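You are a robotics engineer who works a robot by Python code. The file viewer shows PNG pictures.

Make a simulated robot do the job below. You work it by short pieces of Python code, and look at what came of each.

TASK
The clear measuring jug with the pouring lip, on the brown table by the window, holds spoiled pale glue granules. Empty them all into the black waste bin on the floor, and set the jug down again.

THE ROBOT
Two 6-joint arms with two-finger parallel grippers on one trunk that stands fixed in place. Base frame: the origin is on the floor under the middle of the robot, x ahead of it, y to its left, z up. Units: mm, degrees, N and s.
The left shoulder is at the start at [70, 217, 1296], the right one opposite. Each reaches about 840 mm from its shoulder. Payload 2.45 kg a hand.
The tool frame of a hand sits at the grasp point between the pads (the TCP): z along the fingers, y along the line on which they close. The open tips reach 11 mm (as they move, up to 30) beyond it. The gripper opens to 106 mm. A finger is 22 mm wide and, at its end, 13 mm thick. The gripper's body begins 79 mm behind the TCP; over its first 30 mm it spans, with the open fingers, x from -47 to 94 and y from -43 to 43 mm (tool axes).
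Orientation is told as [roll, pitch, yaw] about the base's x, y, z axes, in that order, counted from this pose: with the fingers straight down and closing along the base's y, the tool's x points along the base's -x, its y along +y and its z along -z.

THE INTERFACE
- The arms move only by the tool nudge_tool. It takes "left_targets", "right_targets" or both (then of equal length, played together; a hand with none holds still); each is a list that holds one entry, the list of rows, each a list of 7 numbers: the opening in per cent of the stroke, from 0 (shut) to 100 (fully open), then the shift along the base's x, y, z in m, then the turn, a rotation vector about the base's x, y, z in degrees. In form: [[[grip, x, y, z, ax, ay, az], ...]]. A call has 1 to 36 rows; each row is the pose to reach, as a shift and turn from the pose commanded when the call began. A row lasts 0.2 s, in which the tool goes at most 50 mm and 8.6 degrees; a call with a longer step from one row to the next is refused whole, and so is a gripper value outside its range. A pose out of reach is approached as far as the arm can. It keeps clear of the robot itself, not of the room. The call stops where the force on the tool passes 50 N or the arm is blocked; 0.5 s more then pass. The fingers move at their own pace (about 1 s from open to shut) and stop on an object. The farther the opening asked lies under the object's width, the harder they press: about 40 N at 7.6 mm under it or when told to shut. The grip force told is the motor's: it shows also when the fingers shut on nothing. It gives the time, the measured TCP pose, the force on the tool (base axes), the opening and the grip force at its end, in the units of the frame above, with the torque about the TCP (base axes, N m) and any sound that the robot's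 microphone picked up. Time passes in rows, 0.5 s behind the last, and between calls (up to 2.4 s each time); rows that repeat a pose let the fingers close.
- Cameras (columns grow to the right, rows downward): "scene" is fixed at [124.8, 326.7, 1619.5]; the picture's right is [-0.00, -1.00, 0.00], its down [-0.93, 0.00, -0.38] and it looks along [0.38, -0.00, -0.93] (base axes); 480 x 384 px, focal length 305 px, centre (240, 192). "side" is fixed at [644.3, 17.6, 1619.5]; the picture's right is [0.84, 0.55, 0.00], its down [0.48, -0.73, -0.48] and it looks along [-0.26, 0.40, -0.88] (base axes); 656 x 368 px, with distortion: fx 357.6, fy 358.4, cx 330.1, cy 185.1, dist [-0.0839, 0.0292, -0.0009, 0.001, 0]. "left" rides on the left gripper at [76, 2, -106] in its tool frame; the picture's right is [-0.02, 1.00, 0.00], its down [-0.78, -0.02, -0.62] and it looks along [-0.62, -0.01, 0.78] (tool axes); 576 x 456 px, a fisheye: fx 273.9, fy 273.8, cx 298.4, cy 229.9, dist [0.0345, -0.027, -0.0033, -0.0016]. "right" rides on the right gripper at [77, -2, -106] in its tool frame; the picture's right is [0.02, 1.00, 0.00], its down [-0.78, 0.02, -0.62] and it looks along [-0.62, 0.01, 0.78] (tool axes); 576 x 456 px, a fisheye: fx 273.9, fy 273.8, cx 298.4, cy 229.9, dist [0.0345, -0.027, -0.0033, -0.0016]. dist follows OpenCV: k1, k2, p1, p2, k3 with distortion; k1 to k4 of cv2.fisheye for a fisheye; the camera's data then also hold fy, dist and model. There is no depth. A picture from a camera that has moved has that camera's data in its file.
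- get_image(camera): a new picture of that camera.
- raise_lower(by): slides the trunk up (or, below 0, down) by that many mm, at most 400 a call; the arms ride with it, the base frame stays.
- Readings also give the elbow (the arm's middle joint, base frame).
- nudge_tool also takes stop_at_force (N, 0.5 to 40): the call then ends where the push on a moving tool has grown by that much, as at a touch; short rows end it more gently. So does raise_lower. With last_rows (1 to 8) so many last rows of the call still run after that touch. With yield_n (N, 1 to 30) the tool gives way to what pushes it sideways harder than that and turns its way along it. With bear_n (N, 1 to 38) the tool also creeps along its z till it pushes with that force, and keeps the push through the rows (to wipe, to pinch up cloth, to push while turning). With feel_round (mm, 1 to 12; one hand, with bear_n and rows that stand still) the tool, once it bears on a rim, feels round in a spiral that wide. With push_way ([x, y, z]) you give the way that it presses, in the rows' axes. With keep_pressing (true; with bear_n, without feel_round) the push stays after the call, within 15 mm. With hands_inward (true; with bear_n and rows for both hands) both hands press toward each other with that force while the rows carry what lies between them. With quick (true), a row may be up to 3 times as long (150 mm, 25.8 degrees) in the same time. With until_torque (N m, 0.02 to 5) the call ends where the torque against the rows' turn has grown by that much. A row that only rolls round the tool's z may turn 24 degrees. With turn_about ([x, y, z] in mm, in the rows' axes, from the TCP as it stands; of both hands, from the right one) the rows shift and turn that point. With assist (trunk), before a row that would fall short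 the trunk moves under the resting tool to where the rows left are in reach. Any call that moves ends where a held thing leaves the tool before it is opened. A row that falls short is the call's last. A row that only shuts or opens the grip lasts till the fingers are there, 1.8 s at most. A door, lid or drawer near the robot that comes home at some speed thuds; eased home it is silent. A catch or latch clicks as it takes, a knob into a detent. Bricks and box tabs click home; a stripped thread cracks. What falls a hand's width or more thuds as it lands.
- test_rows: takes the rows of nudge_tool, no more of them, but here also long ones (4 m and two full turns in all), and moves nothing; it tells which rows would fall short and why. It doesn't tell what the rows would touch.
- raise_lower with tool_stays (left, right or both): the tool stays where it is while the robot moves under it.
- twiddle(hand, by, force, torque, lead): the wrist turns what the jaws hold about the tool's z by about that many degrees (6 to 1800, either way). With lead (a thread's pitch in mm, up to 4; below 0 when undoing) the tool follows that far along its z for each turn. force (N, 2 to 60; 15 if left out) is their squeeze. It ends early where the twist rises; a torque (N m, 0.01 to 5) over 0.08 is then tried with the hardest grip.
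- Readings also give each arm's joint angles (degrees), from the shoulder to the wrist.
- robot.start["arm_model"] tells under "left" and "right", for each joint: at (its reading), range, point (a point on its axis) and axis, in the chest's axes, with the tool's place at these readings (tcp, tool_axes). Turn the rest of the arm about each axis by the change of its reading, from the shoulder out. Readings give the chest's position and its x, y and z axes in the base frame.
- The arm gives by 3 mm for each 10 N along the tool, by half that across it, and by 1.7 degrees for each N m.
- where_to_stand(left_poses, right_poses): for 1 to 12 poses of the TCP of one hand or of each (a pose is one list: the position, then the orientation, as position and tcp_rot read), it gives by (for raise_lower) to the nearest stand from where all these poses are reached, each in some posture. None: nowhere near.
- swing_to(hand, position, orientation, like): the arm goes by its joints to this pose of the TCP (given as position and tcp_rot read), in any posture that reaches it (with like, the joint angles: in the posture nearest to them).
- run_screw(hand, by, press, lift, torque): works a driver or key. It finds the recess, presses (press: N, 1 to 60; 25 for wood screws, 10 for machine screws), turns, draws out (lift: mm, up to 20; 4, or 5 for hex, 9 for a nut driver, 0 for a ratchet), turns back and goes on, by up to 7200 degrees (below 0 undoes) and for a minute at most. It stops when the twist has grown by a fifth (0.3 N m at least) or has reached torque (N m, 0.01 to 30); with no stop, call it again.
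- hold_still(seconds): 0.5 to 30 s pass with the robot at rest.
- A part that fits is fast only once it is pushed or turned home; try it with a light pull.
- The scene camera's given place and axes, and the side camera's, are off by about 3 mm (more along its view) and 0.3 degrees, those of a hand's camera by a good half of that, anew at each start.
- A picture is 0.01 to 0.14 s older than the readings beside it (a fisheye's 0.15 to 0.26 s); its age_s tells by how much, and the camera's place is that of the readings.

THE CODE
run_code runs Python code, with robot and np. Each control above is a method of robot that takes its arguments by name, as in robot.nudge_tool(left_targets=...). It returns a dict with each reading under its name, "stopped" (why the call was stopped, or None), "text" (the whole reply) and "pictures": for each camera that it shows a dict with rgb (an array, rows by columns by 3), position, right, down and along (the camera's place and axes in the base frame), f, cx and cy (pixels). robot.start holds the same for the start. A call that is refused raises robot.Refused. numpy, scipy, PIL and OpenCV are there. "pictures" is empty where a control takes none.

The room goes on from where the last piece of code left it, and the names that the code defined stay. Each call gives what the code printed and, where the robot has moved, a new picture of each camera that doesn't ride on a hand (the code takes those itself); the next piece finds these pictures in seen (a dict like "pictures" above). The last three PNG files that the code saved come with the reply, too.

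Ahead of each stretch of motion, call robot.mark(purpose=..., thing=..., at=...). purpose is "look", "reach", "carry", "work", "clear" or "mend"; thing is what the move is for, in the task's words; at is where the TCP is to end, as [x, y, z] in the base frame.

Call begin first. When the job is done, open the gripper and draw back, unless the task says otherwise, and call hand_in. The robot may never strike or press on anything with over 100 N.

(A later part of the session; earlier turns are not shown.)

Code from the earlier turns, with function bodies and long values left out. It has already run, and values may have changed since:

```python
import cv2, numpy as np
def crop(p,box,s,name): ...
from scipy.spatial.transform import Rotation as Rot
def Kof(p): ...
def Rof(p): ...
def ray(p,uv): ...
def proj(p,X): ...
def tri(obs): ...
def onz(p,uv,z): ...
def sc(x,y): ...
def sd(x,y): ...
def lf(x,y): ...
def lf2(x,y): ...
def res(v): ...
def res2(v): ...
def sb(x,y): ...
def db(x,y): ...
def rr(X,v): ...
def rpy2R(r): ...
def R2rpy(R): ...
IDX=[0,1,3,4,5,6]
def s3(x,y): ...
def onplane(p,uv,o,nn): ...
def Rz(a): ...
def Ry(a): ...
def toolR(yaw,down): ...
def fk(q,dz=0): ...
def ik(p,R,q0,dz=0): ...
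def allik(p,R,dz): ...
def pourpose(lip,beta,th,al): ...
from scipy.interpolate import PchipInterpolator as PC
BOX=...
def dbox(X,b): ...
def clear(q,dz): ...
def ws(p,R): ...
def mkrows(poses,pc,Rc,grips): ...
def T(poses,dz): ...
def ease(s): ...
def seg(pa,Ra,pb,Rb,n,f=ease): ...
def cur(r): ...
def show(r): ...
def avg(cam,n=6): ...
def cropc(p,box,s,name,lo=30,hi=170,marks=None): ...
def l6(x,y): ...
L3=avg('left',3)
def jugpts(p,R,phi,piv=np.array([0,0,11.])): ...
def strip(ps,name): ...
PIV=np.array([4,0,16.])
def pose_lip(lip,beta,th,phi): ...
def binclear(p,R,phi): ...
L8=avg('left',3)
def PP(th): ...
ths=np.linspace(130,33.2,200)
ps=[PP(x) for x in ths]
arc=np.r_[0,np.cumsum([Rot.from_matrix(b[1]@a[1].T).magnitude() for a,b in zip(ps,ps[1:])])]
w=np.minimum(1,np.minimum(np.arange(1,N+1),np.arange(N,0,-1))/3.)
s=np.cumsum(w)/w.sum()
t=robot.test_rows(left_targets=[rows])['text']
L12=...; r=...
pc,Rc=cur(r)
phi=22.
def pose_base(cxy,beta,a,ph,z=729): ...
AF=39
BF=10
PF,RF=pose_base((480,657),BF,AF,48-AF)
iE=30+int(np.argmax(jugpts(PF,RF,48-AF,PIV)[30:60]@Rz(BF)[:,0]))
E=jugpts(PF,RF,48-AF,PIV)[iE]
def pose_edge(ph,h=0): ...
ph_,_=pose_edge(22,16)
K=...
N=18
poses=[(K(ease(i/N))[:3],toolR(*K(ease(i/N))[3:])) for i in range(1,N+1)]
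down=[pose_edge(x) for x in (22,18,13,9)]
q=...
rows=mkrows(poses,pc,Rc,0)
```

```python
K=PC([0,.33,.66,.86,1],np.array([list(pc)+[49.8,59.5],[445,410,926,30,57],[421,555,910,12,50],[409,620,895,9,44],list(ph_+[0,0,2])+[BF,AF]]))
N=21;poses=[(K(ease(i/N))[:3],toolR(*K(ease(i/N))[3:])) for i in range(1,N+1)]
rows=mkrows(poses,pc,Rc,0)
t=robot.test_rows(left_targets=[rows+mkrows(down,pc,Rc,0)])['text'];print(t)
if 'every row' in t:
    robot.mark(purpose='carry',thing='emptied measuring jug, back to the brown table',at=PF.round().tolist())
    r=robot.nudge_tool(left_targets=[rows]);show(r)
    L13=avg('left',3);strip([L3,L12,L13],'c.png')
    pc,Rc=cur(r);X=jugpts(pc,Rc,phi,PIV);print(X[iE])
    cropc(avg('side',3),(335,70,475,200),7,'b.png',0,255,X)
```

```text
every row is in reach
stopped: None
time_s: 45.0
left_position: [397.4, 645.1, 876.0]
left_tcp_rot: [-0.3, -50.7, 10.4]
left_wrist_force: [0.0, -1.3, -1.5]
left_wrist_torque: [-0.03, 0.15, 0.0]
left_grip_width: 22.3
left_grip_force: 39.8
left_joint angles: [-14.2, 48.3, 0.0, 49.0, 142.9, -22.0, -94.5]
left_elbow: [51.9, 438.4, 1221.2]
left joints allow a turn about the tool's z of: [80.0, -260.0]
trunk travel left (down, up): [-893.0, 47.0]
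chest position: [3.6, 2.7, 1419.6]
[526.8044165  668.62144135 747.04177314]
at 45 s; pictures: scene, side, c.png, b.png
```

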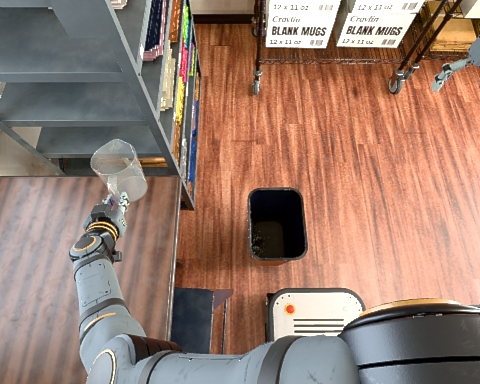

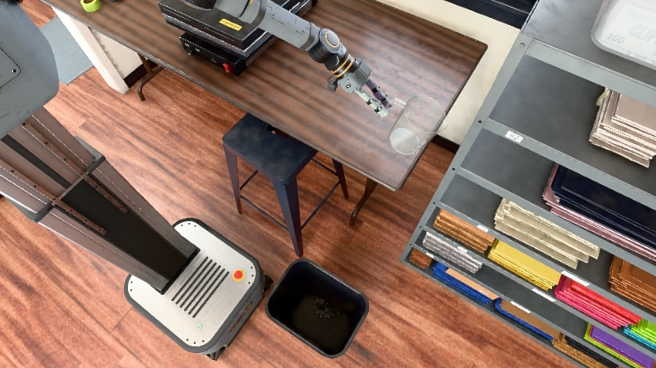

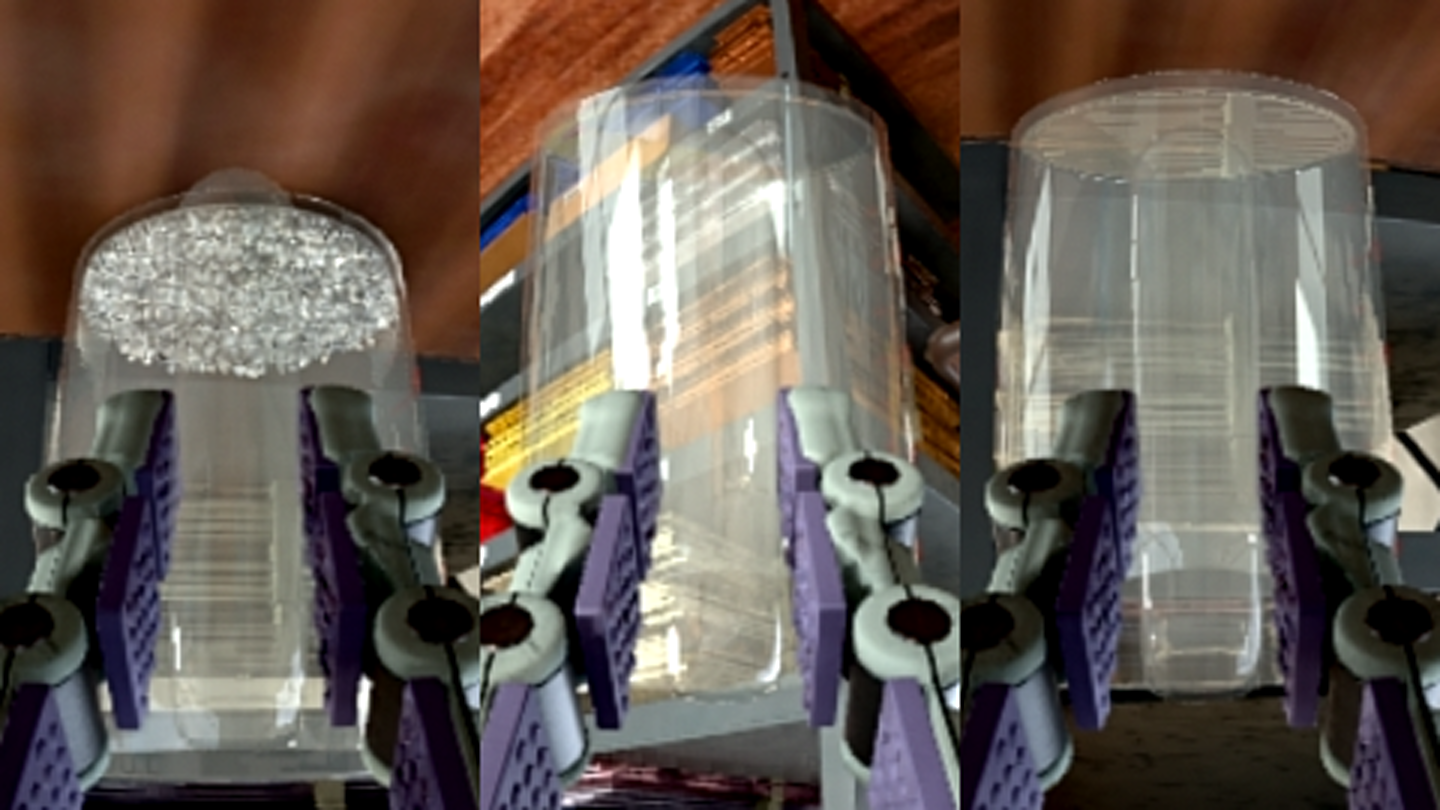

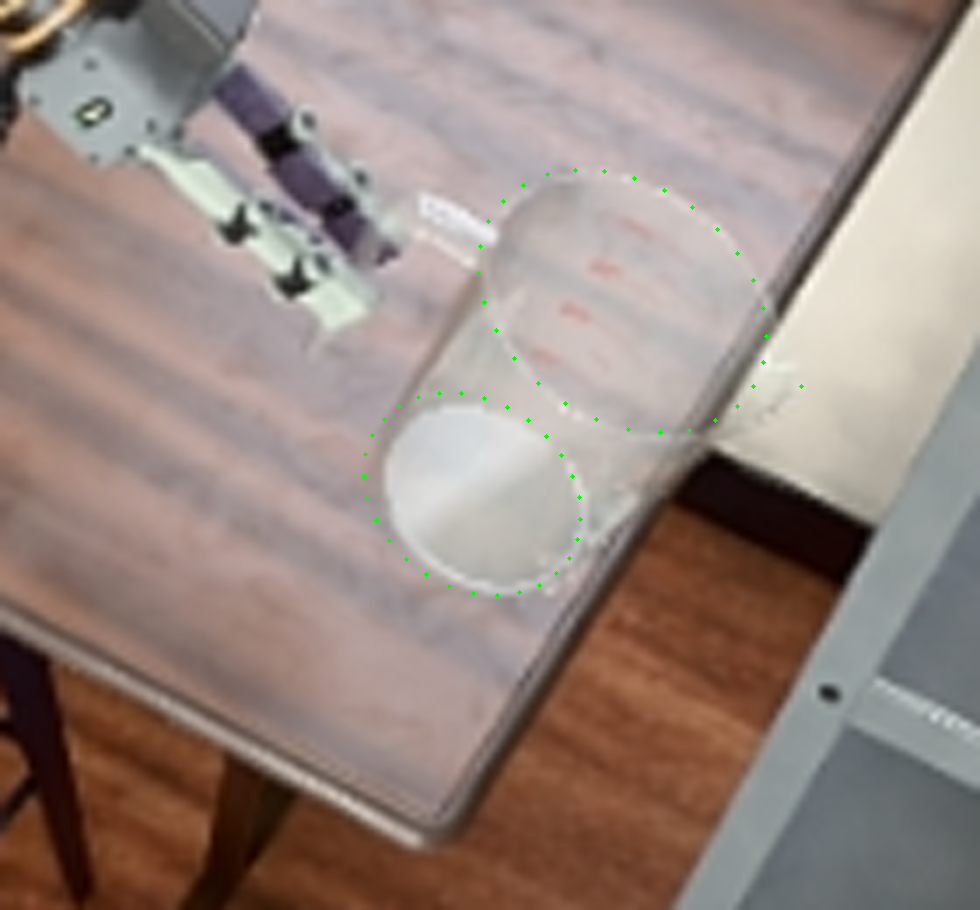

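```python
E=E+[-5,-1,0]
poses=[pose_edge(23,8),pose_edge(23,0)]+[pose_edge(x) for x in np.linspace(21.5,9,9)]
rows=mkrows(poses,pc,Rc,0);print(poses[-1][0])
t=robot.test_rows(left_targets=[rows])['text'];print(t)
if 'every row' in t:
    robot.mark(purpose='carry',thing='emptied measuring jug, set down on the brown table',at=poses[-1][0].round().tolist())
    r=robot.nudge_tool(left_targets=[rows],stop_at_force=9);show(r)
    L14=avg('left',3);strip([L3,L13,L14],'c.png')
    pc,Rc=cur(r);X=jugpts(pc,Rc,9,PIV);print(X[iE])
    cropc(avg('side',3),(335,70,475,200),7,'b.png',0,255,X)
    for ph in [0,8,9,10,12,14,23]:
        v=proj(L14,jugpts(pc,Rc,ph,PIV))[:,1];print(ph,((v[30:60].min()-40)*3).round(),((v[30:60].max()-40)*3).round())
```

```text
[370.26445808 639.53442057 827.07654946]
every row is in reach
stopped: None
time_s: 48.1
left_position: [367.2, 637.7, 829.2]
left_tcp_rot: [0.3, -51.6, 10.1]
left_wrist_force: [0.6, 0.1, 0.5]
left_wrist_torque: [0.0, -0.17, 0.07]
left_grip_width: 22.3
left_grip_force: 39.2
left_joint angles: [-5.6, 41.5, 0.0, 31.4, 150.5, -31.0, -112.9]
left_elbow: [77.4, 414.0, 1199.1]
left joints allow a turn about the tool's z of: [60.0, -280.0]
trunk travel left (down, up): [-893.0, 47.0]
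chest position: [3.4, 2.4, 1419.6]
[520.45011447 666.71301258 733.02169238]
0 202.0 355.0
8 156.0 292.0
9 151.0 284.0
10 145.0 276.0
12 134.0 260.0
14 123.0 245.0
23 73.0 173.0
at 48 s; pictures: scene, side, c.png, b.png
```

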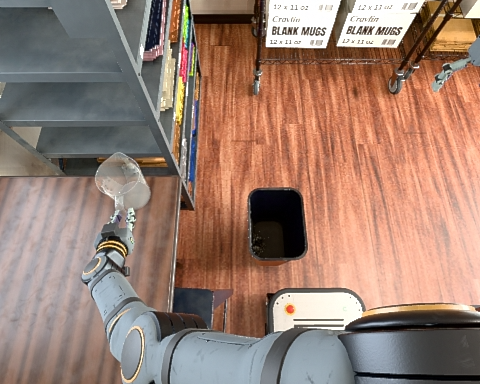

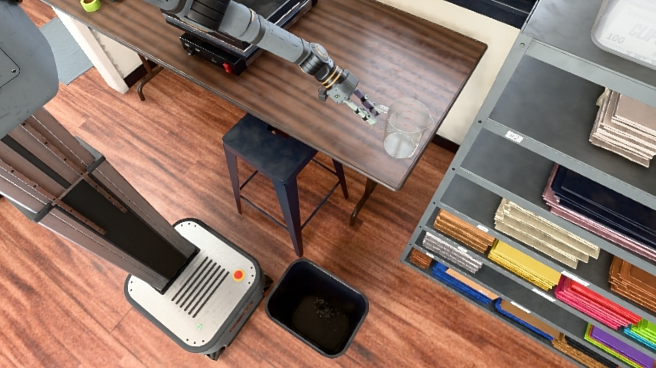

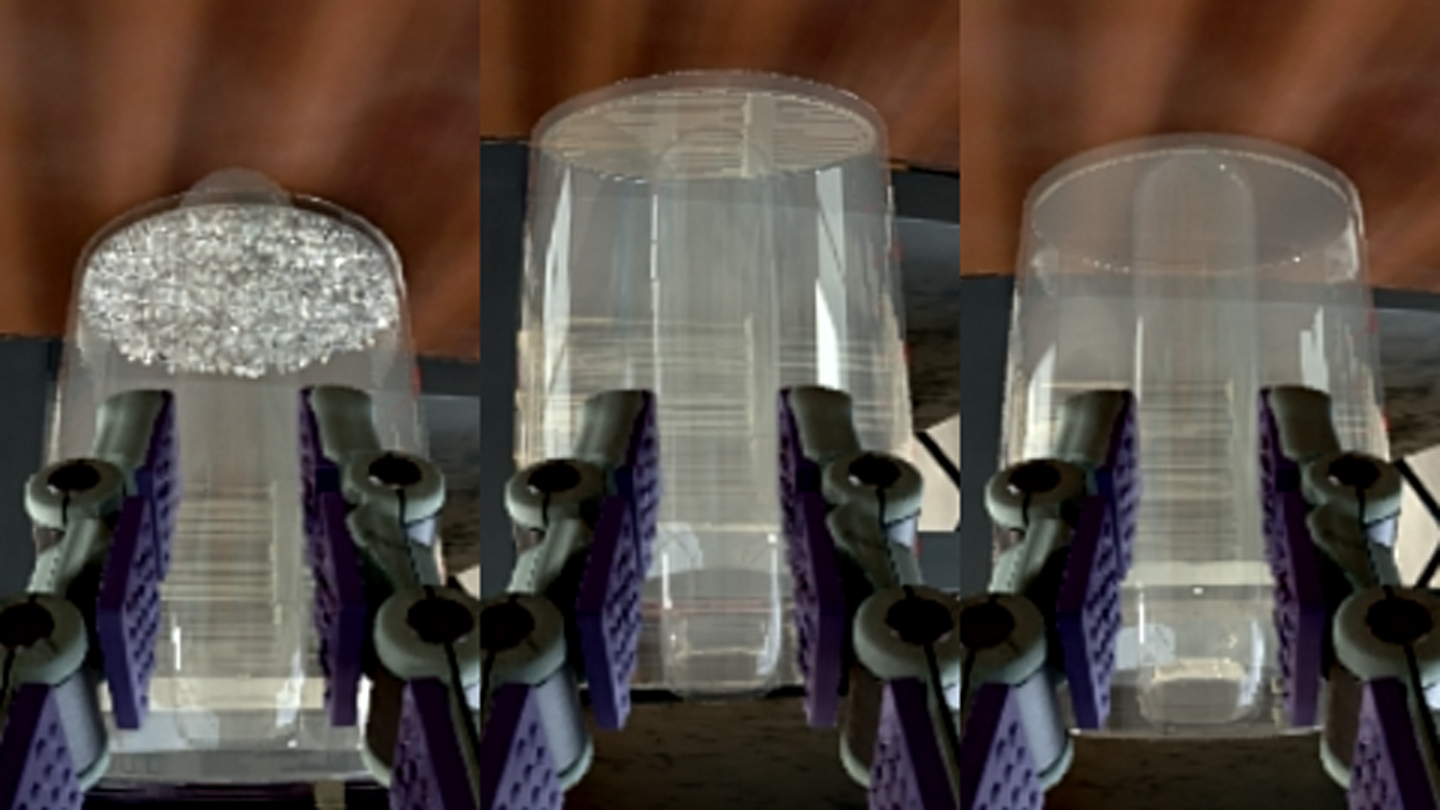

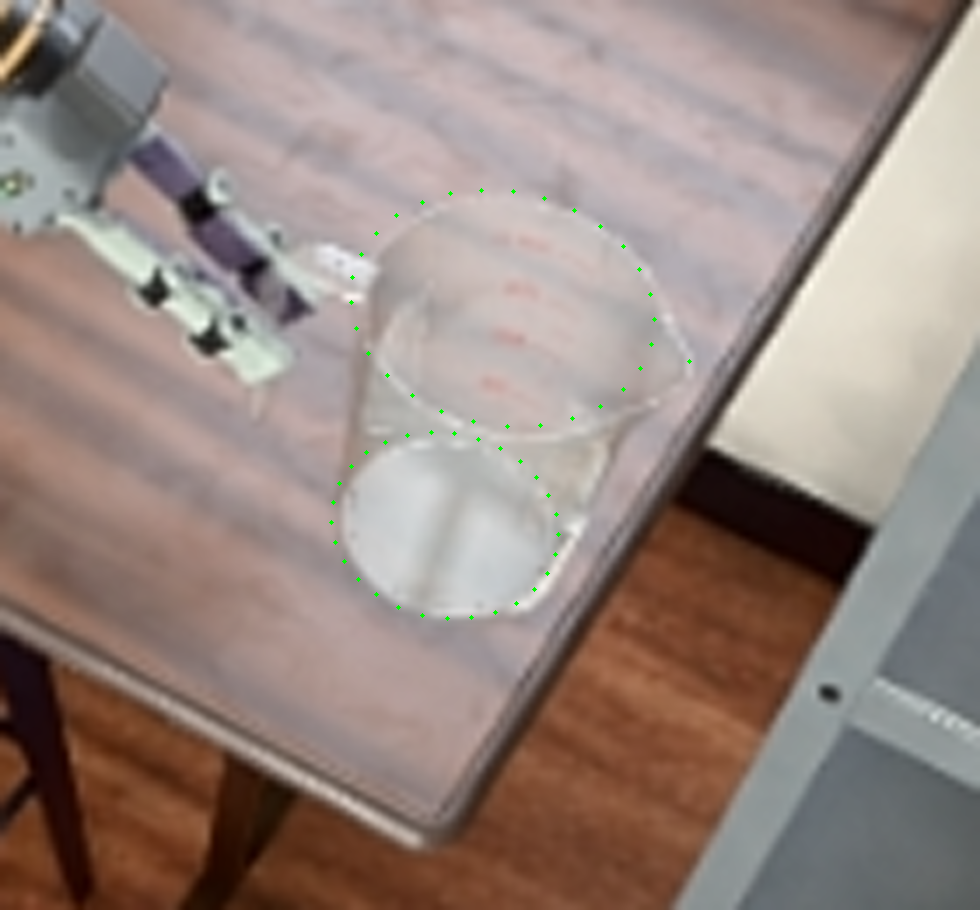

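```python
pa=pc+[-2,0,-2.5];pb=np.array([305.,628,872]);Rb=toolR(10,58)
poses=[(pa,Rc),(pa,Rc)]+seg(pa,Rc,pb,Rb,7)
rows=mkrows(poses,pc,Rc,[0,50]+list(np.linspace(58,100,7)))
q=np.array(r['left_joint angles'])
for p,R in poses:
    q,e=ik(p,R,q,125);print(q[IDX].round(),round(e))
t=robot.test_rows(left_targets=[rows])['text'];print(t)
if 'every row' in t:
    robot.mark(purpose='clear',thing='emptied measuring jug',at=pb.tolist())
    r=robot.nudge_tool(left_targets=[rows]);show(r)
    L15=avg('left',4);crop(L15,(0,0,576,456),2,'c.png')
    S15=avg('scene',4);D15=avg('side',4);crop(S15,(70,120,380,330),4,'a.png');crop(D15,(200,70,480,368),4,'b.png')
```

```text
[  -4.   41.   29.  150.  -32. -114.] 0
[  -4.   41.   29.  150.  -32. -114.] 0
[  -7.   42.   33.  149.  -30. -111.] 0
[ -13.   44.   42.  145.  -25. -102.] 0
[-20.  48.  51. 137. -21. -88.] 0
[-26.  52.  58. 127. -19. -73.] 0
[-32.  56.  63. 119. -18. -59.] 0
[-36.  60.  67. 114. -17. -51.] 0
[-37.  61.  68. 113. -17. -48.] 0
every row is in reach
stopped: None
time_s: 50.8
left_position: [308.5, 628.4, 869.6]
left_tcp_rot: [-0.3, -31.4, 9.7]
left_wrist_force: [-0.3, 0.4, 0.1]
left_wrist_torque: [-0.01, -0.01, 0.0]
left_grip_width: 106.0
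left_grip_force: 0.0
left_joint angles: [-36.3, 60.9, 0.0, 67.2, 111.9, -18.3, -47.1]
left_elbow: [8.3, 478.9, 1284.7]
left joints allow a turn about the tool's z of: [120.0, -220.0]
trunk travel left (down, up): [-893.0, 47.0]
chest position: [3.1, 2.0, 1420.6]
at 51 s; pictures: scene, side, c.png, a.png, b.png
```

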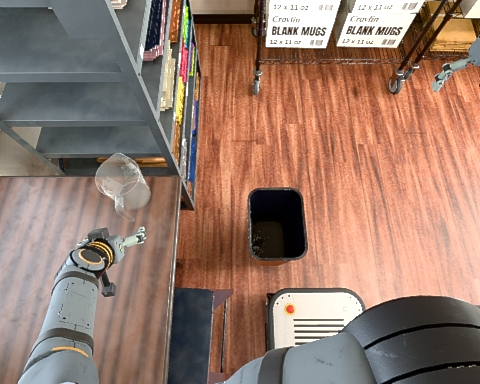

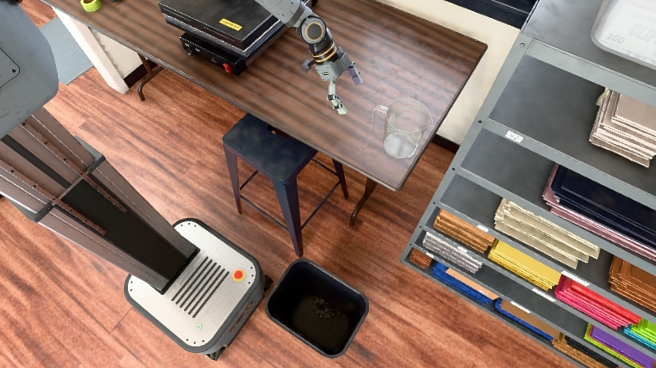

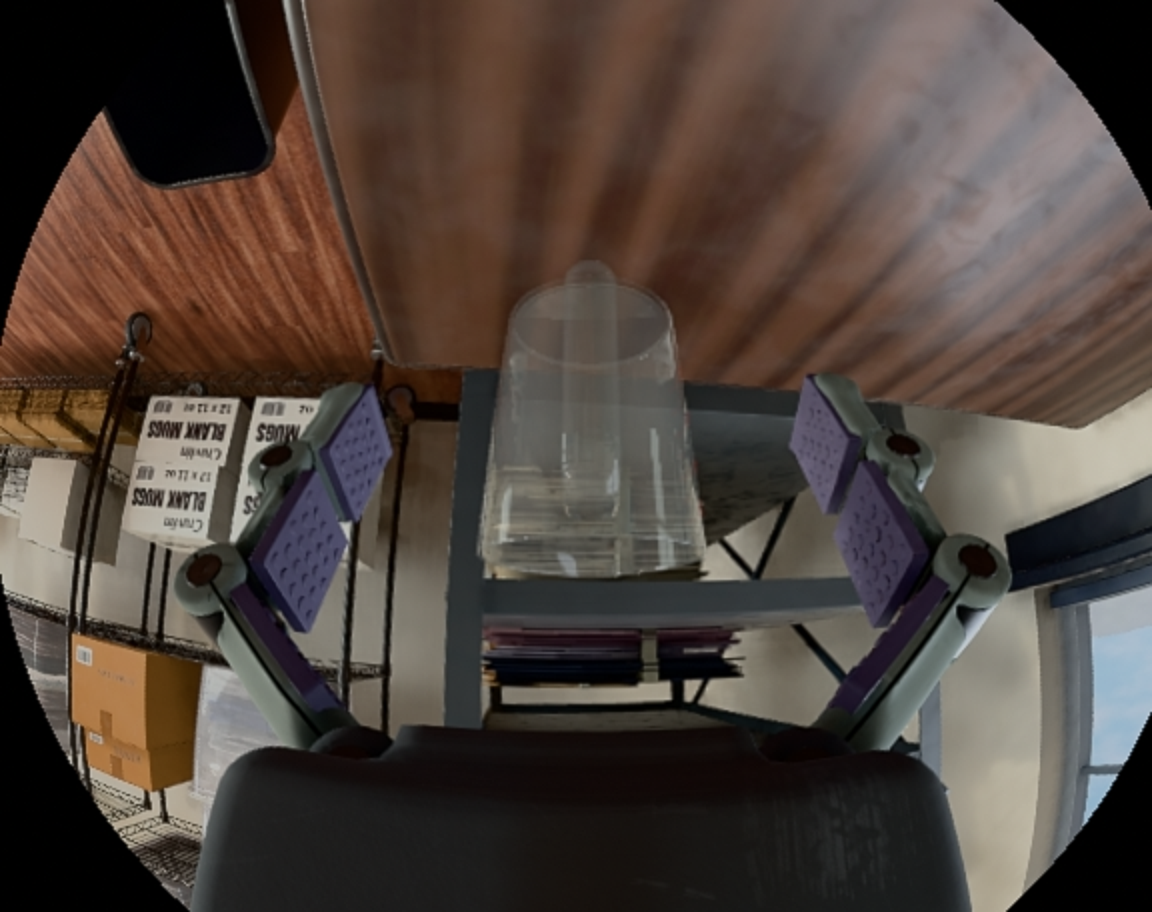

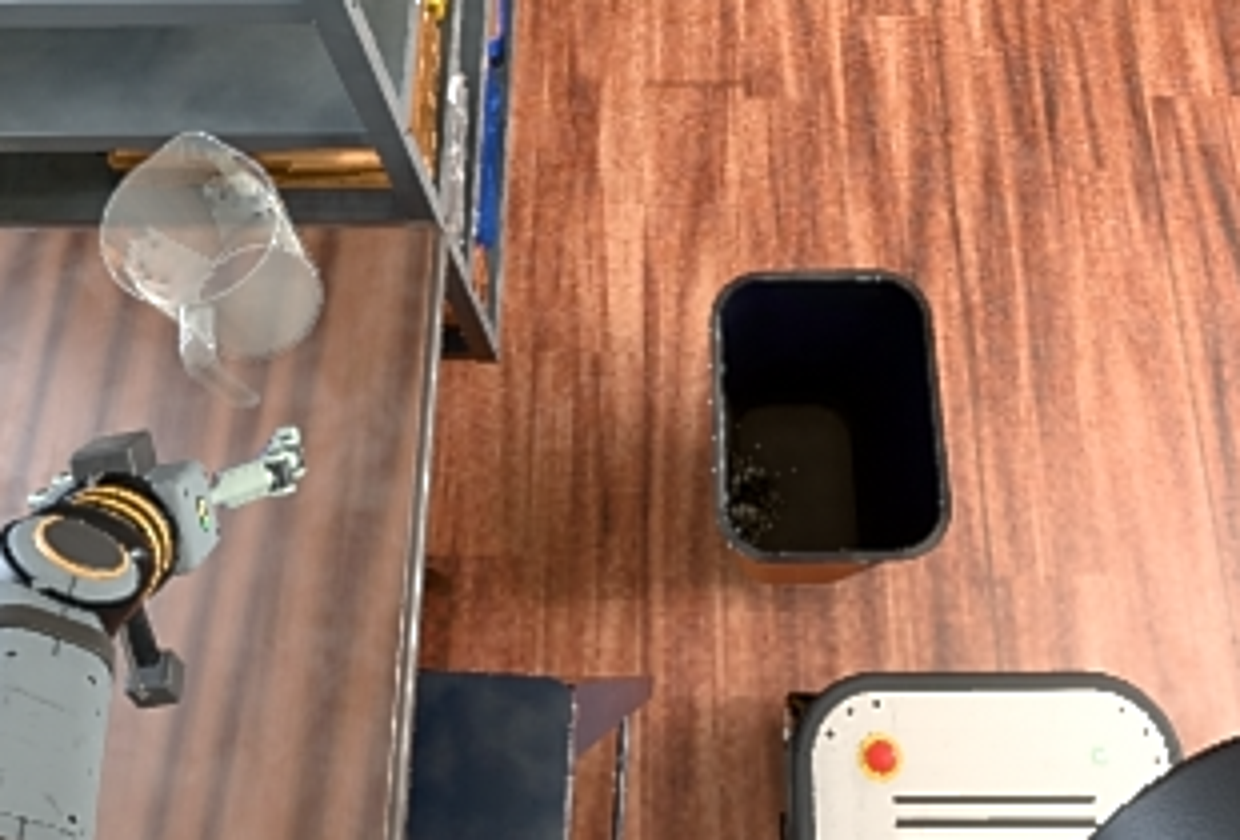

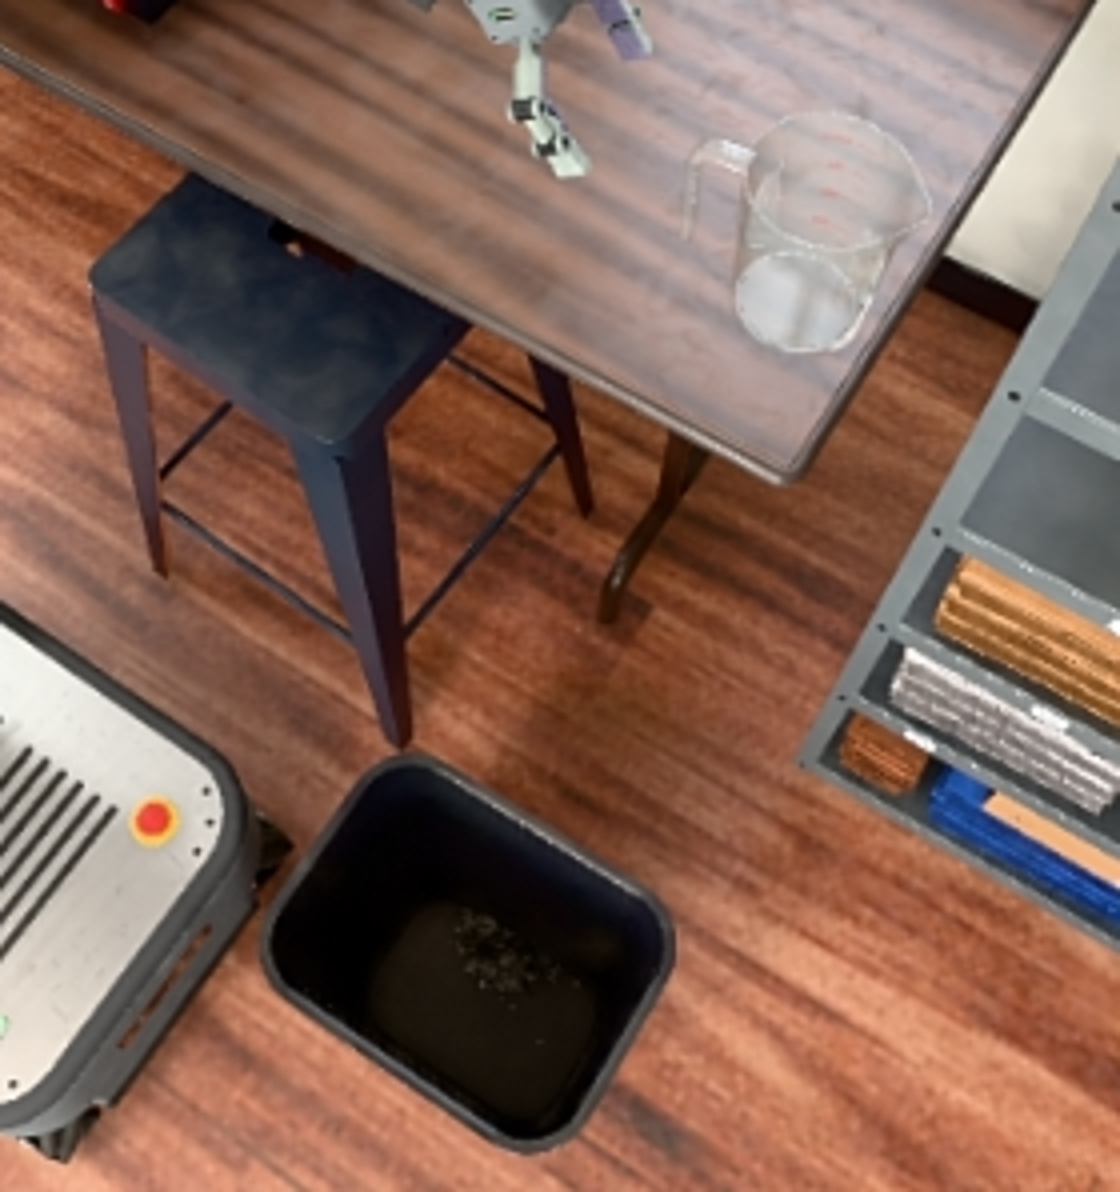

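Request:
hand_in()

```text
Handed in.
```

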